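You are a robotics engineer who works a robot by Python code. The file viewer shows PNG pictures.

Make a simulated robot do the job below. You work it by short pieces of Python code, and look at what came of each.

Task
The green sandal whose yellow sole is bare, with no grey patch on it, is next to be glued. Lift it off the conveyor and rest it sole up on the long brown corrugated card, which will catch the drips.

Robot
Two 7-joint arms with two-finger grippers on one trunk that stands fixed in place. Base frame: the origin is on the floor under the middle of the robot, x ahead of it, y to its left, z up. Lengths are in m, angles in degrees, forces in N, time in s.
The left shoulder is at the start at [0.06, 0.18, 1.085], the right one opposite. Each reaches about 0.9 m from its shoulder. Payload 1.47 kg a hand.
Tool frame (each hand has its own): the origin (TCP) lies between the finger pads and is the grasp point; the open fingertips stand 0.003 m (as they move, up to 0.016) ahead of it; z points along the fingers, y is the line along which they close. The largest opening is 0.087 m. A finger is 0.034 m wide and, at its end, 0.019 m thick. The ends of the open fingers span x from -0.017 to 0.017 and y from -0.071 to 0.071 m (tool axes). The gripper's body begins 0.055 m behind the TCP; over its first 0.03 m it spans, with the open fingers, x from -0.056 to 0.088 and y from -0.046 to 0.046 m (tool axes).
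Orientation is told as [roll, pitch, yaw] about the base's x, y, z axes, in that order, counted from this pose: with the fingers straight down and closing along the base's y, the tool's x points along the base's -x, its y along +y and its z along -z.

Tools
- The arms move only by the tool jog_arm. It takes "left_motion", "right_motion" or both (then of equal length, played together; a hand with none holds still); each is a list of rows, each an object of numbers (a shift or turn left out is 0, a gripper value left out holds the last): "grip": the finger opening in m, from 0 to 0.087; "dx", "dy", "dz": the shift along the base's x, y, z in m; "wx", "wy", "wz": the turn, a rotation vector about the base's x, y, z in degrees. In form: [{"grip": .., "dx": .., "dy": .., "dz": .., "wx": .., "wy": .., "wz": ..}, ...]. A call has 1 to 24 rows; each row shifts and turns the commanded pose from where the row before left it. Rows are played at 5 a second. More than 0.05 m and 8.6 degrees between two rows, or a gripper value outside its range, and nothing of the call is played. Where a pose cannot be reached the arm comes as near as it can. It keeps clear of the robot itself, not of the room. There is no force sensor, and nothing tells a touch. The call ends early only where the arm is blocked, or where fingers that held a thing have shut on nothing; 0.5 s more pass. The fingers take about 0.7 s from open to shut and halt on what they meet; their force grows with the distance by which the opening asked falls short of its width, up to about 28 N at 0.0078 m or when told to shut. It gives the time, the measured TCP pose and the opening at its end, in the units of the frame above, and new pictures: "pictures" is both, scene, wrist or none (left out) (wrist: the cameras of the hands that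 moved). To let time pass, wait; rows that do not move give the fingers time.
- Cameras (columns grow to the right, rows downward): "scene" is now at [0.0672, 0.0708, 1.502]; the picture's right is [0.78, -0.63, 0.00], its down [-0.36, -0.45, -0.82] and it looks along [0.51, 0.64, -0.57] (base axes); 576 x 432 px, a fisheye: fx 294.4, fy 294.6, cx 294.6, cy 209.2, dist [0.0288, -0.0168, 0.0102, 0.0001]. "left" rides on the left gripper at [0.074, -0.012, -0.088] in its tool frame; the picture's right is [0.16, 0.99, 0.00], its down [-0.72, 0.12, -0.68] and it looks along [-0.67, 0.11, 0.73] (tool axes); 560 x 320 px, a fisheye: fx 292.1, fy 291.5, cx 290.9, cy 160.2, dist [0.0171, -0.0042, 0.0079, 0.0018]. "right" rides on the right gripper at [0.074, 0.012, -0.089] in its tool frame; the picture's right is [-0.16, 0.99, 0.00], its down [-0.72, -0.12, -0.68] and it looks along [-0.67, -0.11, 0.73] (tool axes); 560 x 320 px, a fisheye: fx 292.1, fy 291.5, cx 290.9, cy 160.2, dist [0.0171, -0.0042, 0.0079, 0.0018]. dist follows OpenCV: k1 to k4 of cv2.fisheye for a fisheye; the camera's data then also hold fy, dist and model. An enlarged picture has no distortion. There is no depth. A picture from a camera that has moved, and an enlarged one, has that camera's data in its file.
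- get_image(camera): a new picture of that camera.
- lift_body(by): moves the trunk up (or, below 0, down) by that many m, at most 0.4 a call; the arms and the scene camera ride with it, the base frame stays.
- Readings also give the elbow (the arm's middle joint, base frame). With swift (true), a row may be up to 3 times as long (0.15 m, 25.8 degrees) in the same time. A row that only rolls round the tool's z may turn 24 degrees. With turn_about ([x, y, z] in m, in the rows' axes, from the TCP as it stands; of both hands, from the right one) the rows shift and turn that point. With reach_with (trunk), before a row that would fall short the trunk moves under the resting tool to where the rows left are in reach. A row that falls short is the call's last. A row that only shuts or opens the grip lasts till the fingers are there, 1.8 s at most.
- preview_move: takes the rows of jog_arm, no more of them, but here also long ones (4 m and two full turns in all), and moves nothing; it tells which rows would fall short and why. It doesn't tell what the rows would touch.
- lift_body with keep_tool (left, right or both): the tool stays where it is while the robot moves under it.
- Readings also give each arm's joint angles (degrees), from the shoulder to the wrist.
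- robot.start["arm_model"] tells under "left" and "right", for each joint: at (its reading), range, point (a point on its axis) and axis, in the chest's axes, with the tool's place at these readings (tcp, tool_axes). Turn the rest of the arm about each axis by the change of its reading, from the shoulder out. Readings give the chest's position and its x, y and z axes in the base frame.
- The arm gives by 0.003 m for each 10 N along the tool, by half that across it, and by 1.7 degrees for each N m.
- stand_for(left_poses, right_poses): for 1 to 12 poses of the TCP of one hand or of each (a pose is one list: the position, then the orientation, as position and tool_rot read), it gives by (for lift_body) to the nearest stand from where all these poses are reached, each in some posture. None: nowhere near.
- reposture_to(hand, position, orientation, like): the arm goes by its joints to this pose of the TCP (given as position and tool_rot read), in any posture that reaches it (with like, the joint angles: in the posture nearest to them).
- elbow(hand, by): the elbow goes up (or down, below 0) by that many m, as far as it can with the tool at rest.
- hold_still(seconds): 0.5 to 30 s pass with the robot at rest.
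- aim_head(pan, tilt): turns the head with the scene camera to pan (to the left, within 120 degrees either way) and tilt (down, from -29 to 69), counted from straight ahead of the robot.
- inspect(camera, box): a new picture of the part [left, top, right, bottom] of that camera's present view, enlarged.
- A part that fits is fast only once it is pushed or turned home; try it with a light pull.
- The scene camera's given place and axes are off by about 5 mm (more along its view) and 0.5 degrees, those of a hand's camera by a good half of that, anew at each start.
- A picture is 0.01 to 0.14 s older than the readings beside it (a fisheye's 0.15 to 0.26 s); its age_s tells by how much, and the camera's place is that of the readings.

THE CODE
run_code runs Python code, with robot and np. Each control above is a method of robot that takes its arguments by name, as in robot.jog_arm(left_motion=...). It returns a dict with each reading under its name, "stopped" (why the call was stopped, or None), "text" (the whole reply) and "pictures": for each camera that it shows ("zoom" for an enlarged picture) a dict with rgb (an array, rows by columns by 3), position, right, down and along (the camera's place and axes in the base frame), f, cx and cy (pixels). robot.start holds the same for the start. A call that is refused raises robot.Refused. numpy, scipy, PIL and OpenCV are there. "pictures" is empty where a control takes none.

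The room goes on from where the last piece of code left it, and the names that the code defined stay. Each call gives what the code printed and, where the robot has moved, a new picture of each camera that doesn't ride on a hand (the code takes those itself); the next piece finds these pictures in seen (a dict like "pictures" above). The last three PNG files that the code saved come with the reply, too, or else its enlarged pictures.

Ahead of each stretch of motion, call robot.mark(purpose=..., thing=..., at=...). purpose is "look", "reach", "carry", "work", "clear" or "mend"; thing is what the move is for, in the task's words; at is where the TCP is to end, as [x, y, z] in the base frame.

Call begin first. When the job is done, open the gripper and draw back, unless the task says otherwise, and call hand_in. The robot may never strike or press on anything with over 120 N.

Request:
begin()

```text
The code runs in /workdir/runs/start0.
time_s: 0.0
left_position: [0.3341, 0.5073, 1.124]
left_tool_rot: [0.0, 0.0, 0.0]
left_finger_gap: 0.0868
left_joint angles: [32.9, -2.6, -6.6, 105.2, -17.3, 65.3, -33.9]
left_elbow: [0.0778, 0.321, 1.4264]
right_position: [0.5552, 0.095, 1.085]
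right_tool_rot: [0.0, 0.0, 0.0]
right_finger_gap: 0.0866
right_joint angles: [-35.3, 45.5, -3.7, 75.8, -15.1, 70.3, 39.0]
right_elbow: [0.2938, -0.105, 1.3551]
trunk travel left (down, up): [-0.085, 0.145]
chest position: [0.0304, 0.0005, 1.0856]
chest axes: [[1.0, 0.0, 0.0], [0.0, 1.0, 0.0], [0.0, 0.0, 1.0]]
head pan, tilt: [51.0, 35.0]
at 0 s; pictures: scene
```

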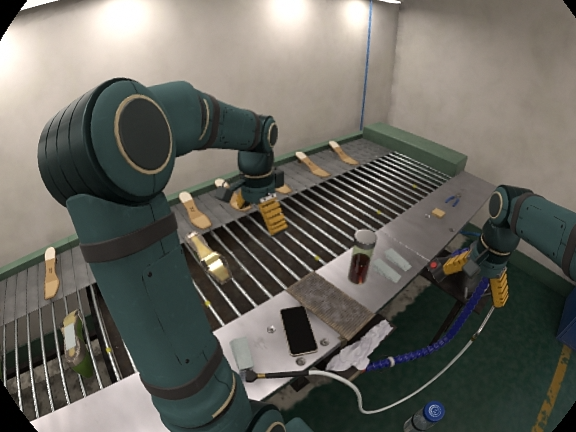

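```python
from PIL import Image
print(robot.start.keys())
print(robot.start['arm_model'])
def save(p,name,s=1):
    im=Image.fromarray(p['rgb'])
    if s!=1: im=im.resize((int(im.width*s),int(im.height*s)),Image.LANCZOS)
    im.save(name)
P={}
for c in ['scene','left','right']:
    r=robot.get_image(camera=c); P[c]=r['pictures'][c]; save(P[c],c+'.png',2)
    print({k:v for k,v in P[c].items() if k!='rgb'})
print(r['text'])
```

```text
dict_keys(['stopped', 'text', 'time_s', 'left_position', 'left_tool_rot', 'left_finger_gap', 'left_joint angles', 'left_elbow', 'right_position', 'right_tool_rot', 'right_finger_gap', 'right_joint angles', 'right_elbow', 'trunk travel left (down, up)', 'chest position', 'chest axes', 'head pan, tilt', 'pictures', 'arm_model'])
{'left': {'at': [32.9, -2.64, -6.61, 105.22, -17.26, 65.33, -33.95], 'range': [[-129.0, 129.0], [-84.0, 118.0], [-147.0, 147.0], [2.0, 147.0], [-164.0, 164.0], [-115.0, 115.0], [-172.0, 172.0]], 'point': [[0.03, 0.1229, -0.1556], [0.03, 0.1797, 0.0], [0.0258, 0.2145, 0.1034], [0.0448, 0.3188, 0.3381], [0.1321, 0.391, 0.3258], [0.3043, 0.5069, 0.2305], [0.3043, 0.5069, 0.1605]], 'axis': [[0.0, 0.3429, 0.9394], [-0.5432, 0.7887, -0.2879], [0.0387, -0.319, -0.947], [-0.6361, 0.723, -0.2696], [-0.7538, -0.5076, 0.4174], [-0.5585, 0.8295, 0.0], [0.0001, 0.0, 1.0]], 'slides': [False, False, False, False, False, False, False], 'tcp': [0.3043, 0.5069, 0.0381], 'tool_axes': [[-1.0, -0.0001, 0.0001], [-0.0001, 1.0, 0.0], [-0.0001, 0.0, -1.0]]}, 'right': {'at': [-35.34, 45.53, -3.71, 75.85, -15.06, 70.35, 39.03], 'range': [[-129.0, 129.0], [-84.0, 118.0], [-147.0, 147.0], [2.0, 147.0], [-164.0, 164.0], [-115.0, 115.0], [-172.0, 172.0]], 'point': [[0.03, -0.1229, -0.1556], [0.03, -0.1797, 0.0], [0.0936, -0.1636, 0.0873], [0.2647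, -0.1044, 0.2705], [0.359, -0.0406, 0.2685], [0.5261, 0.095, 0.1916], [0.5261, 0.095, 0.1216]], 'axis': [[0.0, 0.3429, -0.9394], [-0.5784, 0.7663, 0.2797], [0.5821, 0.1475, 0.7996], [-0.5403, 0.8051, 0.2448], [0.7315, 0.5931, -0.3363], [-0.6298, 0.7768, 0.0001], [0.0, 0.0001, -1.0]], 'slides': [False, False, False, False, False, False, False], 'tcp': [0.5261, 0.095, -0.0008], 'tool_axes': [[-1.0, -0.0001, 0.0], [-0.0001, 1.0, 0.0001], [0.0, 0.0001, -1.0]]}}
{'position': array([0.0672, 0.0708, 1.502 ]), 'right': array([ 0.7776, -0.6288,  0.    ]), 'down': array([-0.361 , -0.4464, -0.8188]), 'along': array([ 0.5149,  0.6367, -0.5741]), 'f': 294.4, 'cx': 294.6, 'cy': 209.2, 'fy': 294.6, 'dist': array([ 0.0288, -0.0168,  0.0102,  0.0001]), 'model': 'fisheye', 'age_s': 0.227}
{'position': array([0.259 , 0.4962, 1.2133]), 'right': array([-1.575e-01,  9.875e-01,  2.000e-04]), 'down': array([0.7237, 0.1153, 0.6804]), 'along': array([ 0.6718,  0.1074, -0.7329]), 'f': 292.1, 'cx': 290.9, 'cy': 160.2, 'fy': 291.5, 'dist': array([ 0.0171, -0.0042,  0.0079,  0.0018]), 'model': 'fisheye', 'age_s': 0.238}
{'position': array([0.4823, 0.1084, 1.1723]), 'right': array([1.582e-01, 9.874e-01, 5.000e-04]), 'down': array([ 0.7236, -0.1163,  0.6803]), 'along': array([ 0.6718, -0.1072, -0.7329]), 'f': 292.1, 'cx': 290.9, 'cy': 160.2, 'fy': 291.5, 'dist': array([ 0.0171, -0.0042,  0.0079,  0.0018]), 'model': 'fisheye', 'age_s': 0.215}
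taken
at 0 s; pictures: scene.png, left.png, right.png
```

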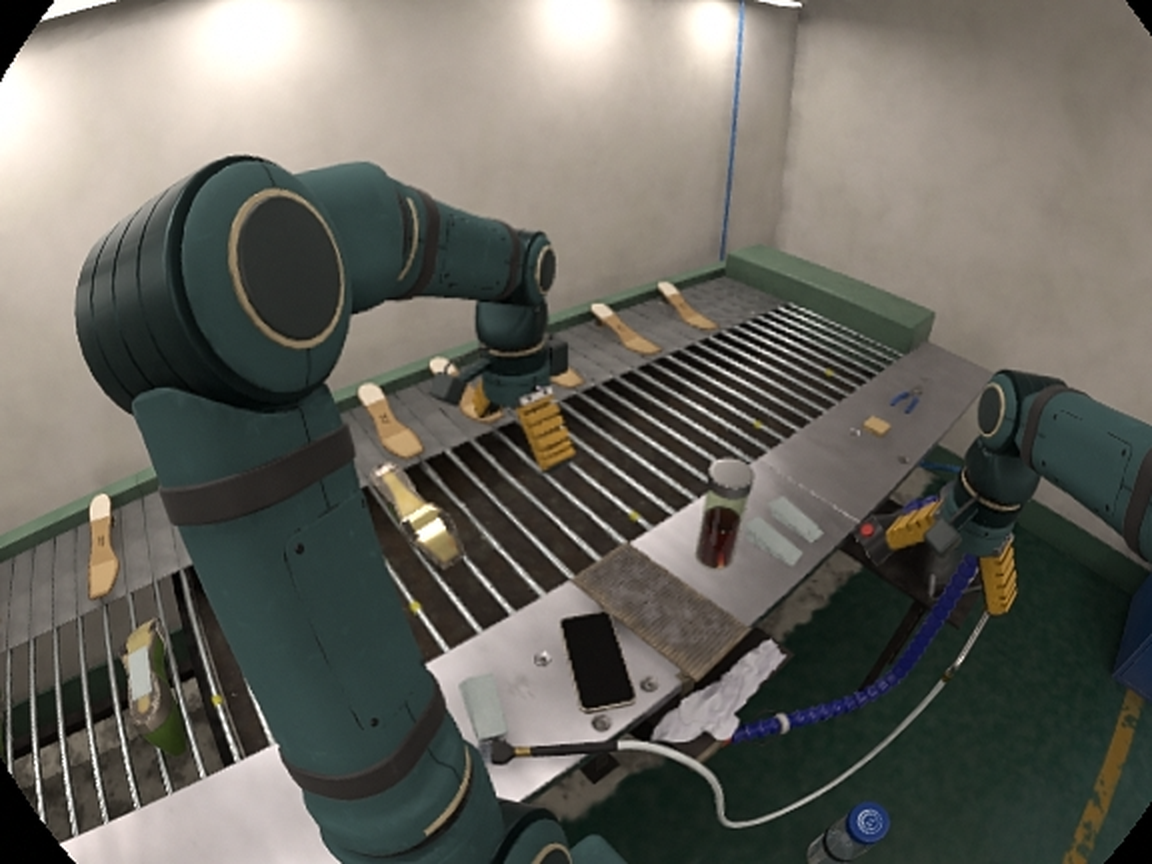

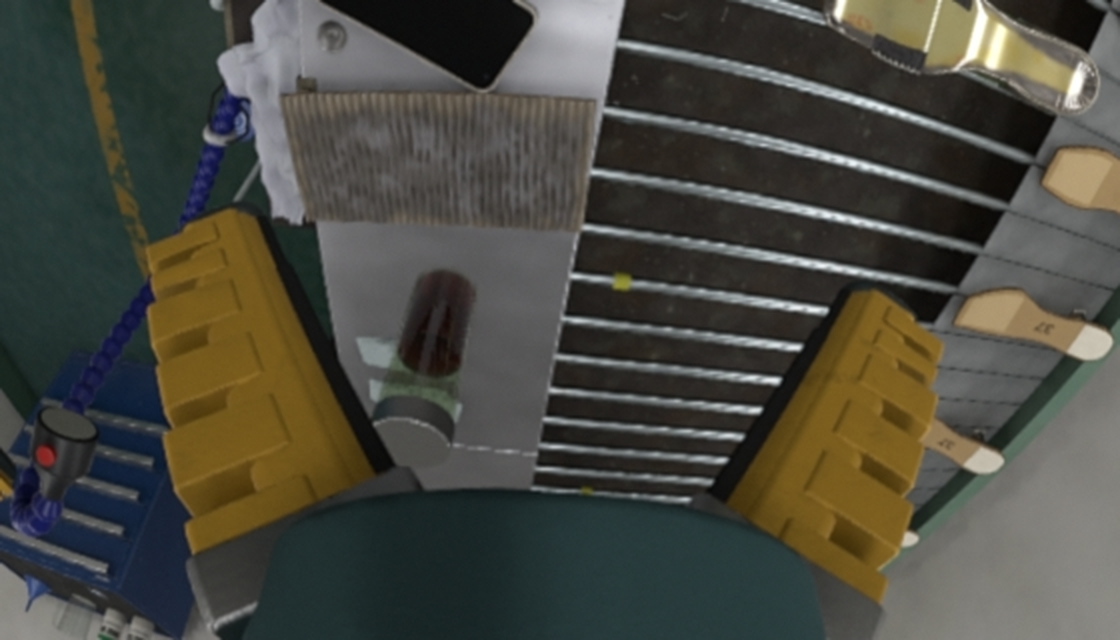

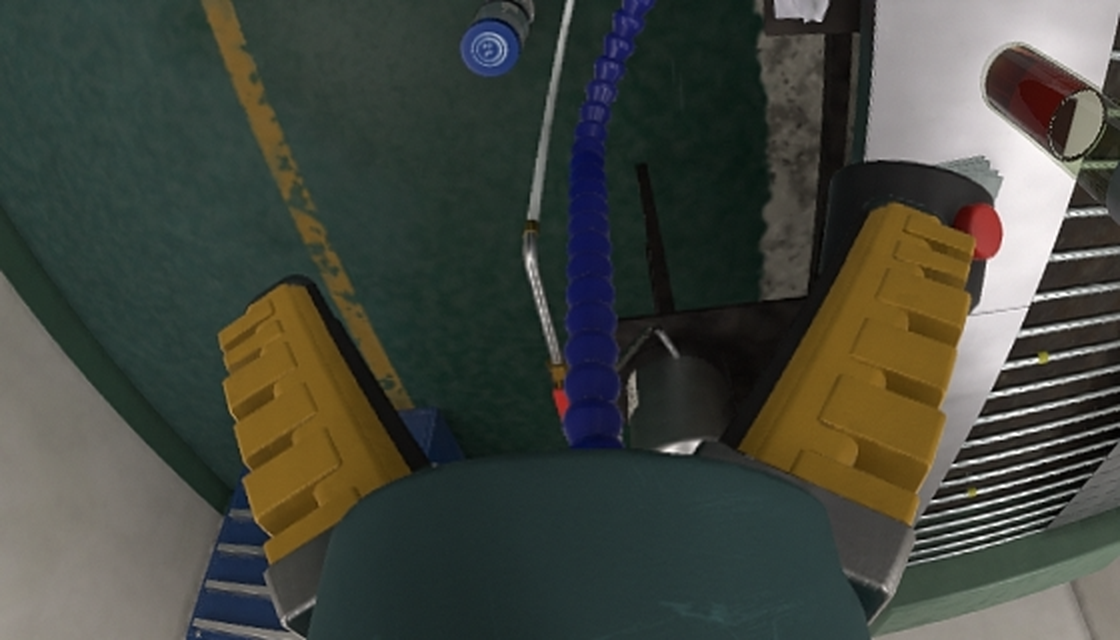

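```python
def zoom(cam,box,name):
    r=robot.inspect(camera=cam,box=box); p=r['pictures']['zoom']; save(p,name); print(p['rgb'].shape,r['time_s'] if 'time_s' in r else r['text']); return p
Z1=zoom('scene',[165,215,255,300],'z1.png')
Z2=zoom('scene',[30,295,130,390],'z2.png')
Z3=zoom('left',[400,0,560,90],'z3.png')
```

```text
(576, 576, 3) 5.61 times; it has an f, cx and cy of its own
(576, 576, 3) 2.34 times; it has an f, cx and cy of its own
(560, 560, 3) 1.77 times; it has an f, cx and cy of its own
at 0 s; pictures: z1.png, z2.png, z3.png
```

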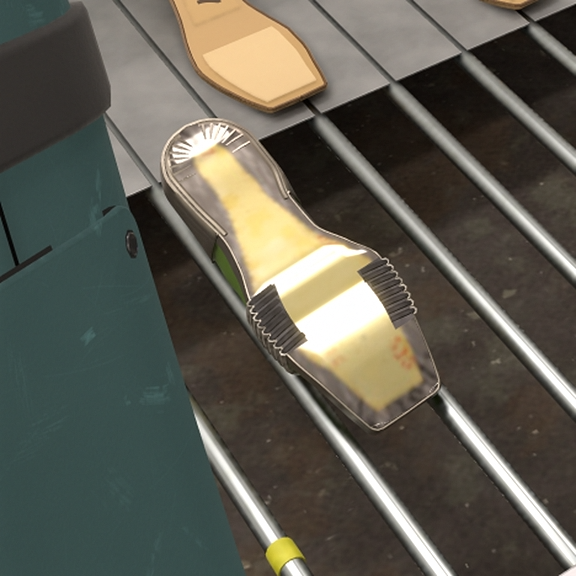

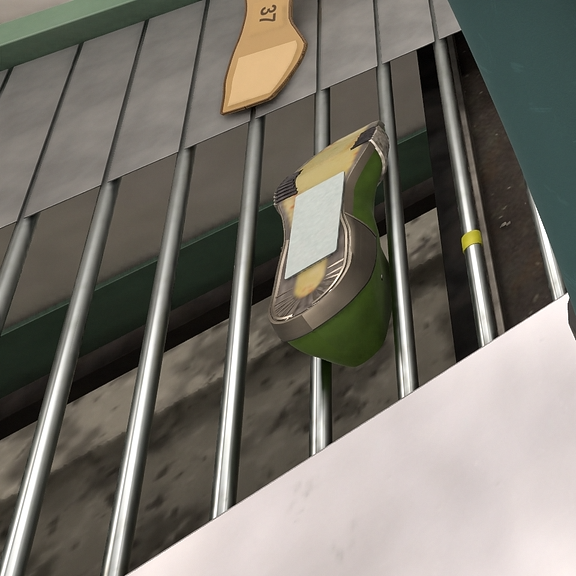

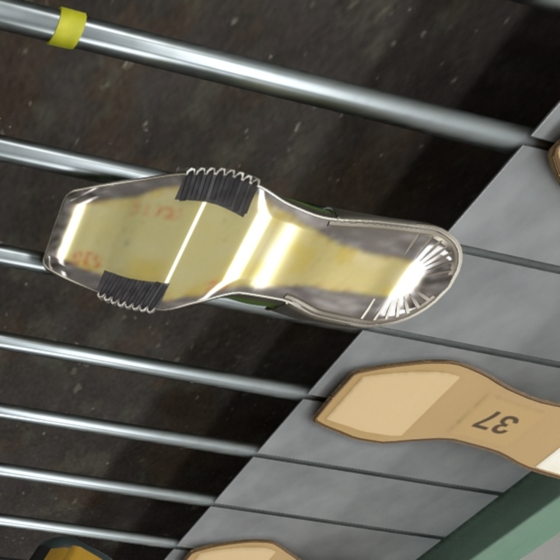

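```python
import cv2
def ray(p,u,v):
    if p.get('model')=='fisheye':
        K=np.array([[p['f'],0,p['cx']],[0,p['fy'],p['cy']],[0,0,1]])
        x,y=cv2.fisheye.undistortPoints(np.array([[[u,v]]],float),K,np.array(p['dist'],float))[0,0]
    else:
        x=(u-p['cx'])/p['f']; y=(v-p['cy'])/p.get('fy',p['f'])
    d=x*np.array(p['right'])+y*np.array(p['down'])+np.array(p['along'])
    return np.array(p['position']),d/np.linalg.norm(d)
def proj(p,X):
    X=np.atleast_2d(X)-p['position']
    c=np.stack([X@p['right'],X@p['down'],X@p['along']],1)
    if p.get('model')=='fisheye':
        r=np.hypot(c[:,0],c[:,1]); th=np.arctan2(r,c[:,2]); k=p['dist']
        td=th*(1+k[0]*th**2+k[1]*th**4+k[2]*th**6+k[3]*th**8)
        return np.stack([p['cx']+p['f']*td*c[:,0]/r,p['cy']+p['fy']*td*c[:,1]/r],1)
    return np.stack([p['cx']+p['f']*c[:,0]/c[:,2],p['cy']+p.get('fy',p['f'])*c[:,1]/c[:,2]],1)
def tri(*obs):
    A=np.zeros((3,3));b=np.zeros(3);R=[]
    for p,u,v in obs:
        o,d=ray(p,u,v);M=np.eye(3)-np.outer(d,d);A+=M;b+=M@o;R.append((o,M))
    X=np.linalg.solve(A,b)
    return X.round(4),[round(float(np.linalg.norm(M@(X-o))),4) for o,M in R]
def onz(p,u,v,z):
    o,d=ray(p,u,v); return (o+d*(z-o[2])/d[2]).round(4)
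print({k:v for k,v in Z1.items() if k!='rgb'})
print({k:v for k,v in Z3.items() if k!='rgb'})
print('toe -x',tri((Z1,376,431),(Z3,68,190)))
print('toe +x',tri((Z1,440,388),(Z3,44,262)))
print('heel',tri((Z1,190,124),(Z3,462,272)))
print('strapA front in',tri((Z1,306,336),(Z3,176,198)))
print('strapA back in',tri((Z1,273,284),(Z3,244,215)))
print('strapB front in',tri((Z1,395,329),(Z3,104,272)))
print('strapB back in',tri((Z1,357,271),(Z3,168,284)))
Z4=zoom('scene',[275,255,390,355],'z4.png')
Z5=zoom('left',[130,20,320,140],'z5.png')
Z6=zoom('scene',[330,215,430,300],'z6.png')
```

```text
{'position': array([0.0672, 0.0708, 1.502 ]), 'right': array([ 0.7776, -0.6288,  0.    ]), 'down': array([-0.361 , -0.4464, -0.8188]), 'along': array([ 0.5149,  0.6367, -0.5741]), 'f': 1652.9, 'cx': 799.5, 'cy': -8.3, 'age_s': 0.227}
{'position': array([0.259 , 0.4962, 1.2133]), 'right': array([-1.575e-01,  9.875e-01,  2.000e-04]), 'down': array([0.7237, 0.1153, 0.6804]), 'along': array([ 0.6718,  0.1074, -0.7329]), 'f': 517.9, 'cx': -206.7, 'cy': 575.0, 'age_s': 0.238}
toe -x (array([0.2729, 0.6922, 0.7742]), [0.0046, 0.0046])
toe +x (array([0.3149, 0.6945, 0.7782]), [0.0048, 0.0048])
heel (array([0.2736, 0.932 , 0.8396]), [0.0008, 0.0008])
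strapA front in (array([0.2645, 0.7492, 0.8069]), [0.0051, 0.0051])
strapA back in (array([0.2664, 0.7987, 0.8074]), [0.0046, 0.0046])
strapB front in (array([0.3104, 0.7316, 0.7981]), [0.0059, 0.0059])
strapB back in (array([0.3086, 0.7707, 0.8145]), [0.0056, 0.0056])
(576, 576, 3) 4.48 times; it has an f, cx and cy of its own
(560, 560, 3) 2.47 times; it has an f, cx and cy of its own
(576, 576, 3) 5.04 times; it has an f, cx and cy of its own
at 0 s; pictures: z4.png, z5.png, z6.png
```

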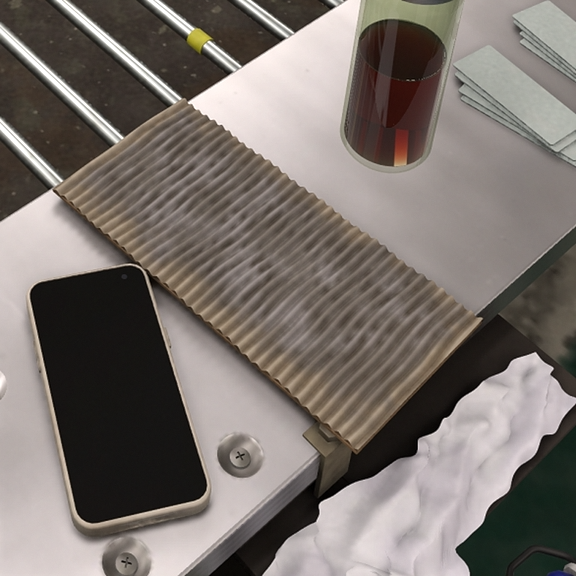

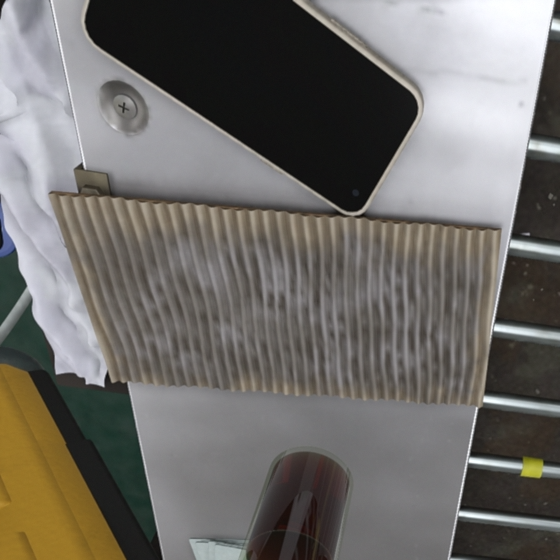

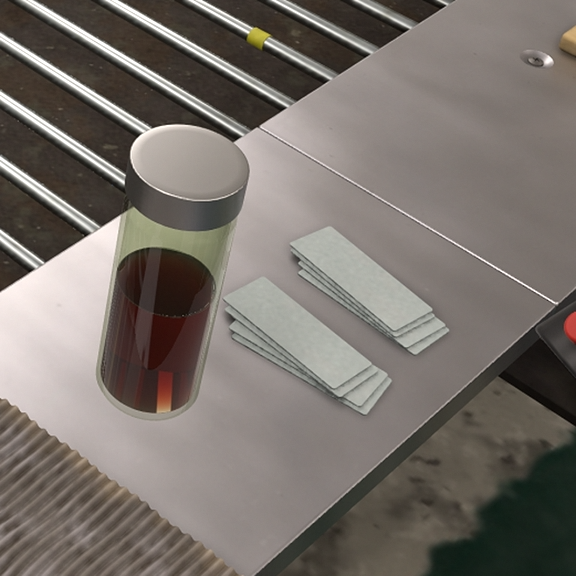

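```python
print('card -x +y',tri((Z4,54,190),(Z5,501,228)))
print('card +x +y',tri((Z4,185,99),(Z5,483,406)))
print('card +x -y',tri((Z4,482,319),(Z5,111,381)))
print('card -x -y',tri((Z4,357,451),(Z5,50,192)))
print('screw',tri((Z4,240,456),(Z5,123,107)))
print('phone cam',tri((Z4,124,276),(Z5,355,193)))
print('yellow mark',tri((Z4,200,40),(Z5,532,467)))
print('yellow mark2',tri((Z1,285,555),(Z3,68,28)))
print('insole tip a',tri((Z1,270,111),(Z3,334,381)))
print('insole tip b',tri((Z1,327,86),(Z3,315,420)))
print('bottle top',tri((Z6,190,161),(P['left'],206,221)))
Z7=zoom('scene',[180,225,240,290],'z7.png')
Z8=zoom('left',[405,0,555,62],'z8.png')
Z9=zoom('scene',[55,305,100,385],'z9.png')
```

```text
card -x +y (array([0.4106, 0.533 , 0.8004]), [0.0045, 0.0045])
card +x +y (array([0.5337, 0.5415, 0.7976]), [0.0041, 0.0041])
card +x -y (array([0.5509, 0.2954, 0.8012]), [0.0037, 0.0037])
card -x -y (array([0.4298, 0.2861, 0.8029]), [0.0038, 0.0038])
screw (array([0.3834, 0.3283, 0.7912]), [0.0043, 0.0043])
phone cam (array([0.4024, 0.4509, 0.8046]), [0.0048, 0.0048])
yellow mark (array([0.5914, 0.5881, 0.7847]), [0.0039, 0.0039])
yellow mark2 (array([0.2005, 0.6574, 0.7621]), [0.0045, 0.0045])
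insole tip a (array([0.3743, 1.0717, 0.7053]), [0.0111, 0.0111])
insole tip b (array([0.4165, 1.0758, 0.7092]), [0.0043, 0.0043])
bottle top (array([0.6167, 0.4276, 0.9728]), [0.0016, 0.0016])
(576, 576, 3) 7.30 times; it has an f, cx and cy of its own
(560, 560, 3) 1.91 times; it has an f, cx and cy of its own
(576, 576, 3) 3.89 times; it has an f, cx and cy of its own
at 0 s; pictures: z7.png, z8.png, z9.png
```

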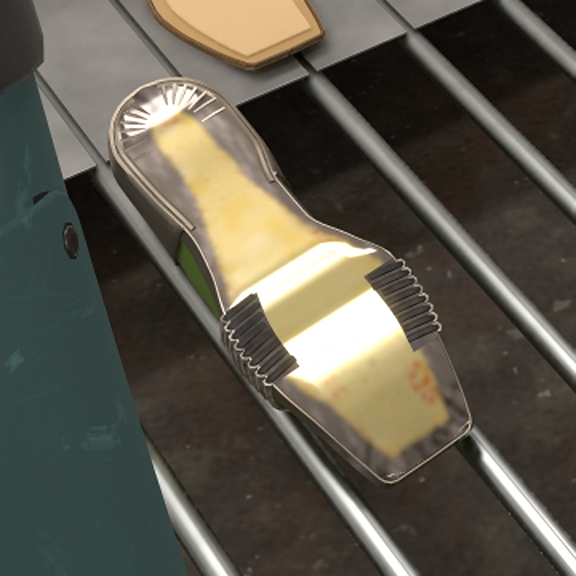

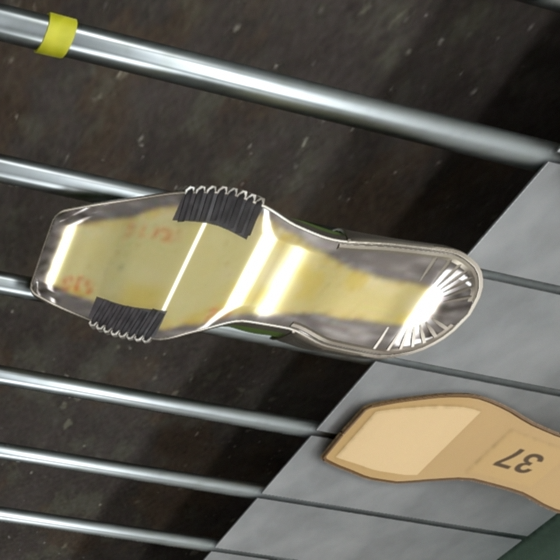

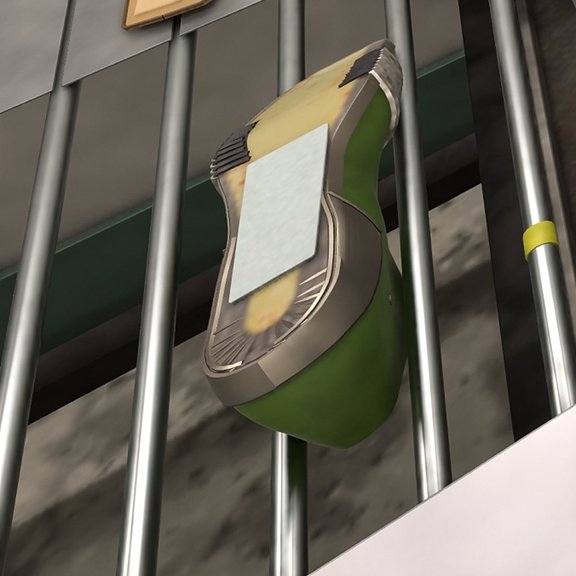

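```python
from scipy.spatial.transform import Rotation as Rot, Slerp
R0=np.diag([-1.,1,-1])
def Rof(rpy): return Rot.from_euler('xyz',rpy,degrees=True)
cmd={'p':np.array(robot.start['left_position'],float),'R':Rof(robot.start['left_tool_rot'])}
def rows_from(poses,p0=None,Rr=None,grips=None):
    p=cmd['p'] if p0 is None else p0; R=cmd['R'] if Rr is None else Rr; rows=[]
    for i,(q,S) in enumerate(poses):
        d=q-p; w=(S*R.inv()).as_rotvec(degrees=True)
        row=dict(dx=float(d[0]),dy=float(d[1]),dz=float(d[2]),wx=float(w[0]),wy=float(w[1]),wz=float(w[2]))
        if grips is not None and grips[i] is not None: row['grip']=float(grips[i])
        rows.append(row); p,R=q,S
    return rows
def line(p1,rpy,n,p0=None,Rr=None,ease=0.0):
    p0=cmd['p'] if p0 is None else np.array(p0); Rr=cmd['R'] if Rr is None else Rr
    R1=rpy if isinstance(rpy,Rot) else Rof(rpy)
    sl=Slerp([0,1],Rot.concatenate([Rr,R1])); out=[]
    for i in range(1,n+1):
        t=i/n; s=(1-ease)*t+ease*(3*t*t-2*t**3); s=min(s,1)
        out.append((p0+(np.array(p1)-p0)*s,sl(s)))
    return out
for pitch in [0,-10,-15,-20,-25]:
    r=robot.preview_move(left_motion=rows_from(line([0.28,0.845,0.795],[0,pitch,95],14)))
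    print(pitch,r['text'])
```

```text
0 every row is in reach
-10 every row is in reach
-15 every row is in reach
-20 every row is in reach
-25 every row is in reach
at 0 s; pictures: scene
```

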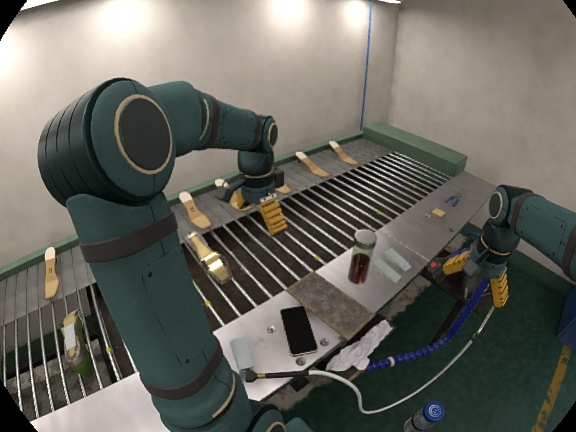

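```python
def play(poses,grips=None,pictures='both'):
    rows=rows_from(poses,grips=grips)
    r=robot.jog_arm(left_motion=rows,pictures=pictures)
    cmd['p'],cmd['R']=poses[-1]
    print(r['text'])
    return r
robot.mark(purpose='reach',thing='green sandal with the bare yellow sole',at=[0.288,0.775,0.965])
r1=play(line([0.288,0.775,0.965],[0,-15,94],14,ease=0.35))
A=r1['pictures']['left']; SA=r1['pictures']['scene']
save(A,'a.png',2); save(SA,'sa.png',2)
```

```text
time_s: 3.3
left_position: [0.2884, 0.7764, 0.9622]
left_tool_rot: [0.0, -14.7, 94.1]
left_finger_gap: 0.0868
left_joint angles: [47.9, 31.2, -26.4, 76.1, -0.7, 43.2, 27.6]
left_elbow: [0.1922, 0.4414, 1.3015]
right_position: [0.5551, 0.0949, 1.0852]
right_tool_rot: [0.0, 0.0, 0.0]
right_finger_gap: 0.0866
right_joint angles: [-35.3, 45.5, -3.7, 75.9, -15.1, 70.3, 39.0]
right_elbow: [0.2938, -0.105, 1.3551]
left joints allow a turn about the tool's z of: [230.0, -180.0]
trunk travel left (down, up): [-0.085, 0.145]
chest position: [0.0303, 0.0003, 1.0856]
chest axes: [[1.0, 0.0, 0.0001], [0.0, 1.0, 0.0002], [-0.0001, -0.0002, 1.0]]
head pan, tilt: [51.0, 35.0]
at 3 s; pictures: scene, a.png, sa.png
```

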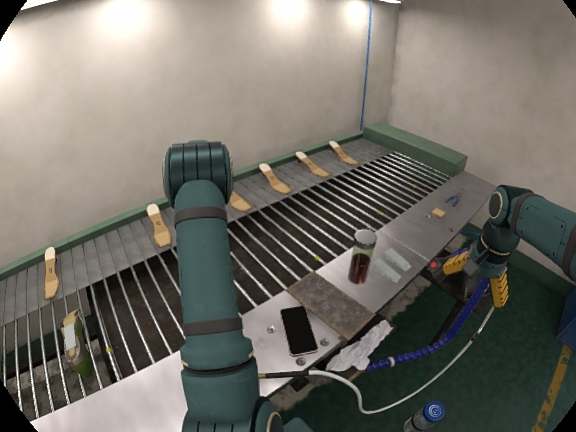

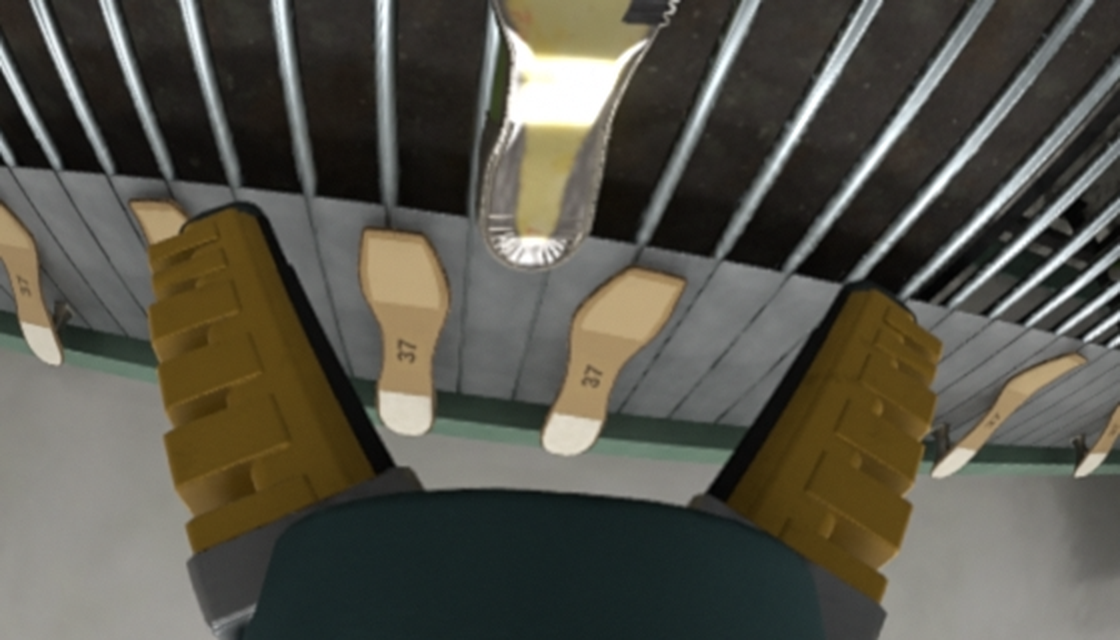

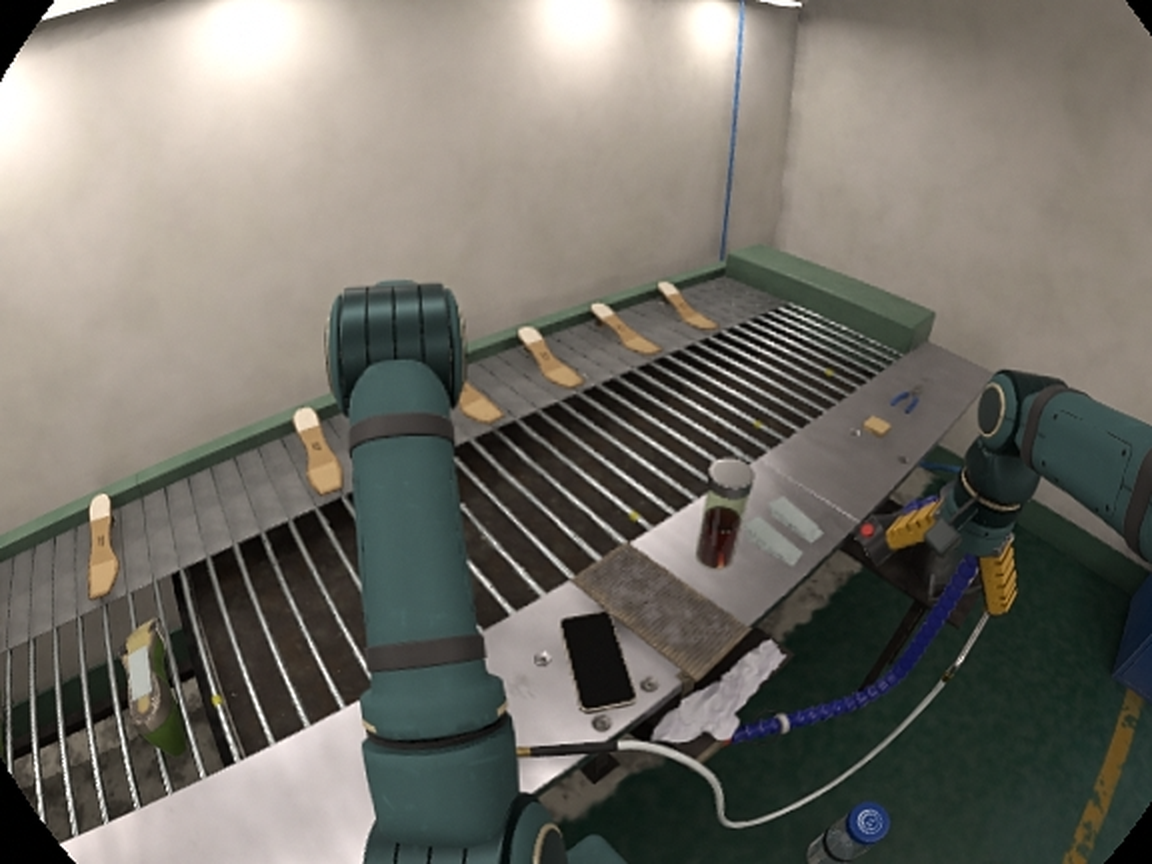

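```python
A1=zoom('left',[205,0,365,150],'a1.png')
A2=zoom('left',[150,0,430,60],'a2.png')
A3=zoom('left',[160,80,360,240],'a3.png')
for p in (A,A1,A2): print({k:v for k,v in p.items() if k!='rgb'})
```

```text
(560, 560, 3) 3.07 times; it has an f, cx and cy of its own
(560, 560, 3) 1.65 times; it has an f, cx and cy of its own
(560, 560, 3) 2.59 times; it has an f, cx and cy of its own
{'position': array([0.3068, 0.6829, 1.0307]), 'right': array([-0.9739, -0.223 , -0.043 ]), 'down': array([-0.1552,  0.5151,  0.843 ]), 'along': array([-0.1658,  0.8276, -0.5363]), 'f': 292.1, 'cx': 290.9, 'cy': 160.2, 'fy': 291.5, 'dist': array([ 0.0171, -0.0042,  0.0079,  0.0018]), 'model': 'fisheye', 'age_s': 0.251}
{'position': array([0.3068, 0.6829, 1.0307]), 'right': array([-0.9739, -0.223 , -0.043 ]), 'down': array([-0.1552,  0.5151,  0.843 ]), 'along': array([-0.1658,  0.8276, -0.5363]), 'f': 897.2, 'cx': 301.7, 'cy': 577.4, 'age_s': 0.251}
{'position': array([0.3068, 0.6829, 1.0307]), 'right': array([-0.9739, -0.223 , -0.043 ]), 'down': array([-0.1552,  0.5151,  0.843 ]), 'along': array([-0.1658,  0.8276, -0.5363]), 'f': 483.2, 'cx': 281.9, 'cy': 526.8, 'age_s': 0.251}
at 3 s; pictures: a1.png, a2.png, a3.png
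```

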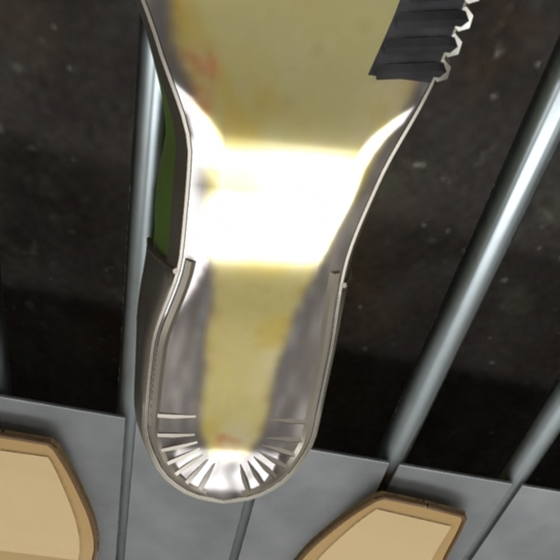

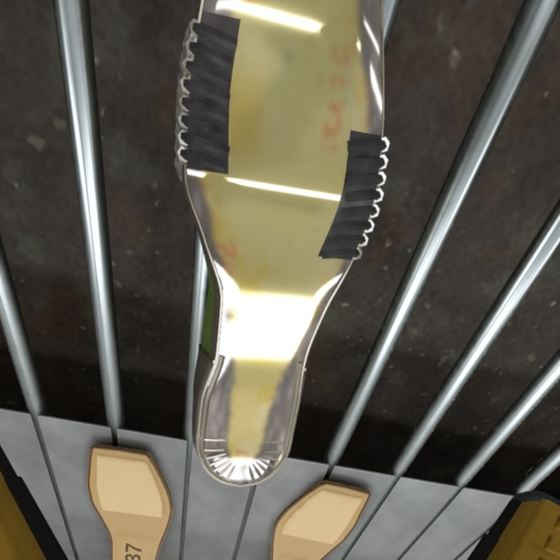

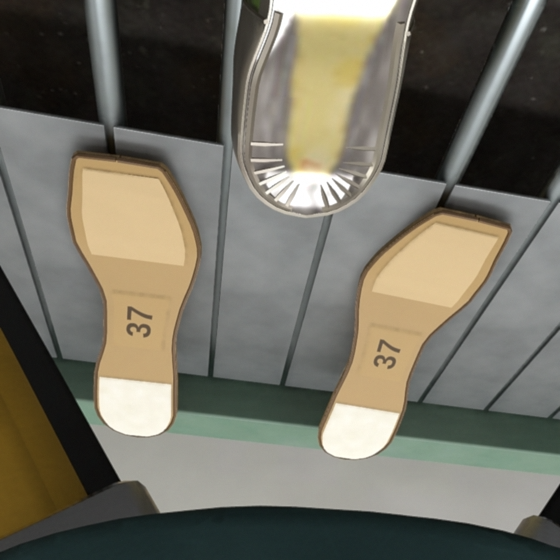

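```python
pts={
'sA_front':[(Z8,174,219),(A2,351,131),(Z7,299,362)],
'sA_back':[(Z8,247,238),(A1,369,74),(Z7,256,293)],
'sB_front':[(Z8,97,297),(A2,240,19),(Z7,415,352)],
'sB_back':[(Z8,166,311),(A2,229,174),(Z7,365,276)],
'hc-x':[(Z8,341,241),(A1,345,285),(Z7,188,231)],
'hc+x':[(Z8,295,331),(A1,176,270),(Z7,277,174)],
'ins_b':[(Z8,323,458),(A3,73,154),(Z7,326,34)],
'ins_a':[(Z8,358,409),(A3,163,164),(Z7,251,67)],
'rodend':[(Z8,318,434),(A3,110,124),(Z7,313,73)],
}
for k,o in pts.items(): print(k,tri(*o[:2]),tri(*o))
def crop(p,box,s):
    im=Image.fromarray(p['rgb']).crop(box); return im.resize((im.width*s,im.height*s),Image.BICUBIC)
crop(Z8,(20,170,500,380),3).save('c1.png')
crop(Z7,(90,60,490,500),2).save('c2.png')
```

```text
sA_front (array([0.2703, 0.7579, 0.7855]), [0.0013, 0.0013]) (array([0.2683, 0.7559, 0.7962]), [0.0032, 0.0049, 0.0072])
sA_back (array([0.2708, 0.8063, 0.7916]), [0.0002, 0.0002]) (array([0.2693, 0.8037, 0.8002]), [0.0031, 0.0033, 0.0061])
sB_front (array([0.319 , 0.737 , 0.7819]), [0.0022, 0.0022]) (array([0.3147, 0.7356, 0.7914]), [0.0032, 0.006, 0.0081])
sB_back (array([0.3171, 0.7827, 0.7912]), [0.0011, 0.0011]) (array([0.3129, 0.7773, 0.8059]), [0.0037, 0.0047, 0.0074])
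hc-x (array([0.2618, 0.8642, 0.7985]), [0.0033, 0.0033]) (array([0.2606, 0.8668, 0.7978]), [0.0051, 0.0016, 0.0036])
hc+x (array([0.3146, 0.893 , 0.7773]), [0.0009, 0.0009]) (array([0.312 , 0.8803, 0.7947]), [0.0033, 0.0018, 0.0046])
ins_b (array([0.3737, 0.9088, 0.8509]), [0.0002, 0.0002]) (array([0.4119, 1.0528, 0.731 ]), [0.0052, 0.0064, 0.0059])
ins_a (array([0.3386, 0.8905, 0.8625]), [0.001, 0.001]) (array([0.365 , 1.053 , 0.7268]), [0.0084, 0.004, 0.0057])
rodend (array([0.3668, 0.9195, 0.8247]), [0.0003, 0.0003]) (array([0.4039, 1.0726, 0.6897]), [0.0041, 0.0027, 0.0042])
at 3 s; pictures: c1.png, c2.png
```

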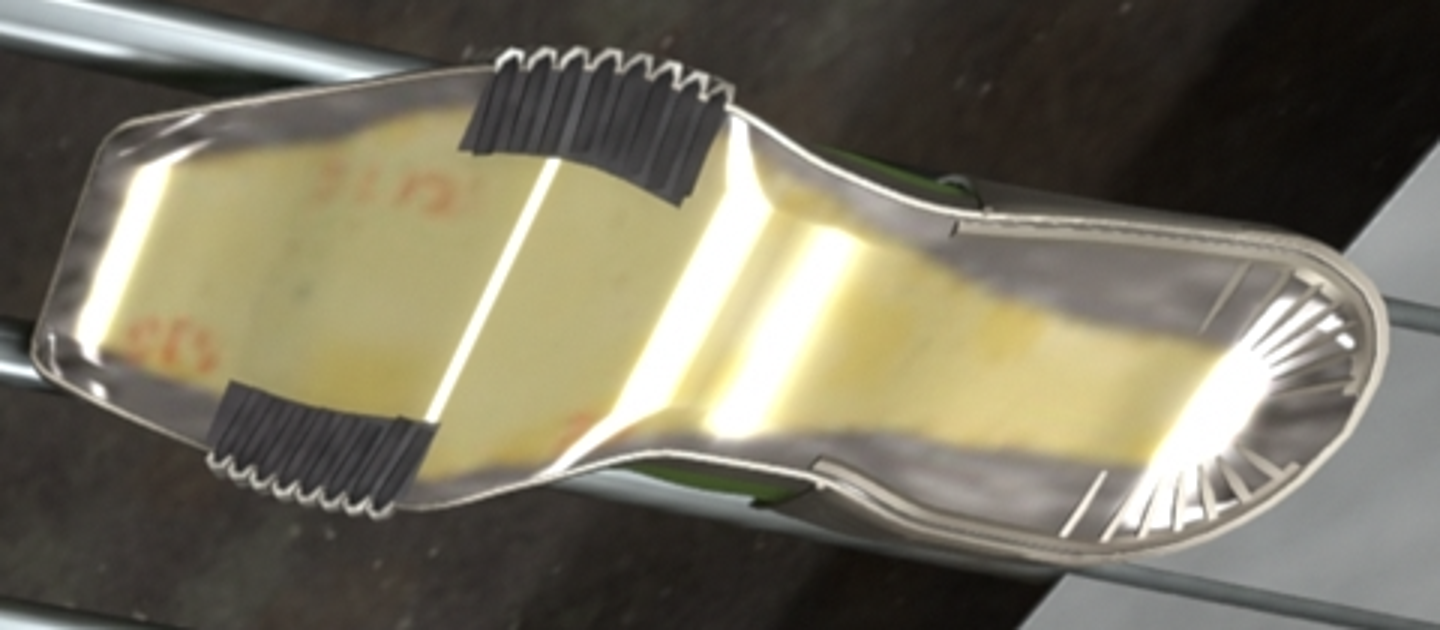

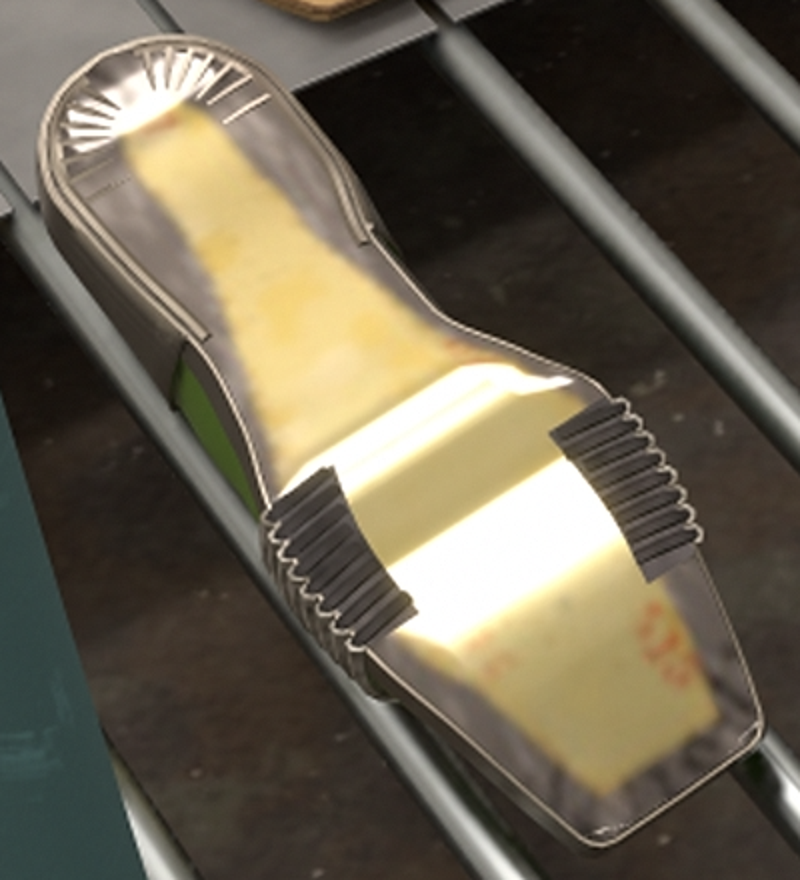

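```python
S1=zoom('scene',[100,195,190,285],'s1.png')
S2=zoom('scene',[220,150,310,240],'s2.png')
A4=zoom('left',[0,60,130,190],'a4.png')
```

```text
(576, 576, 3) 4.69 times; it has an f, cx and cy of its own
(576, 576, 3) 6.21 times; it has an f, cx and cy of its own
(560, 560, 3) 2.01 times; it has an f, cx and cy of its own
at 3 s; pictures: s1.png, s2.png, a4.png
```

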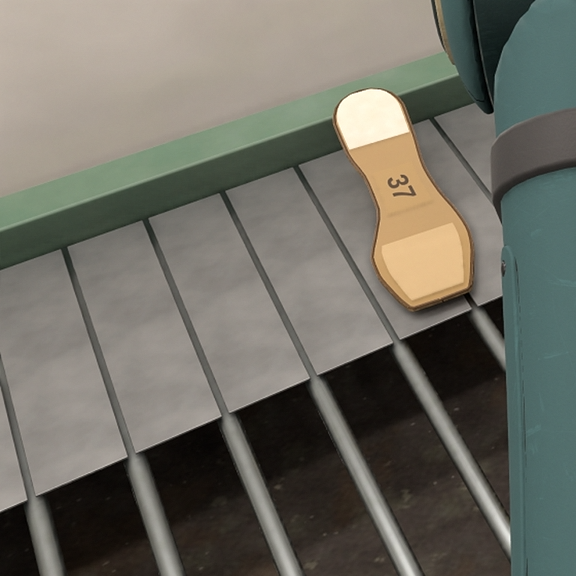

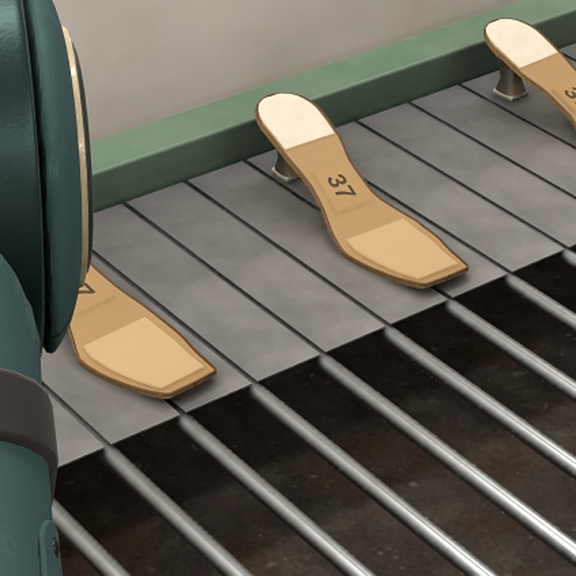

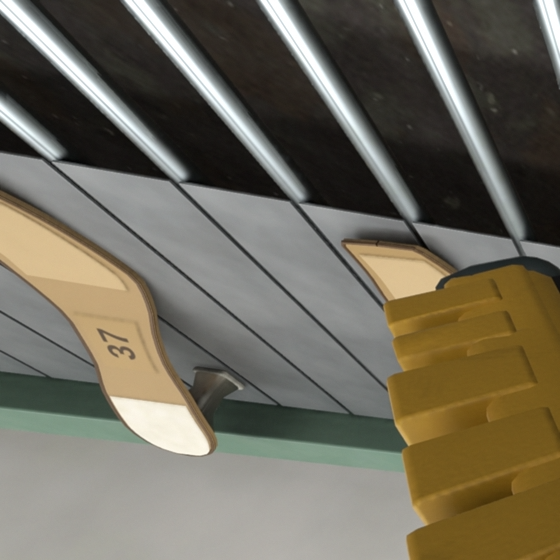

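```python
A5=zoom('left',[440,130,560,250],'a5.png')
S3=zoom('scene',[20,235,100,315],'s3.png')
crop(P['left'],(400,40,560,250),5).save('c3.png')
```

```text
(560, 560, 3) 2.47 times; it has an f, cx and cy of its own
(576, 576, 3) 3.17 times; it has an f, cx and cy of its own
at 3 s; pictures: a5.png, s3.png, c3.png
```

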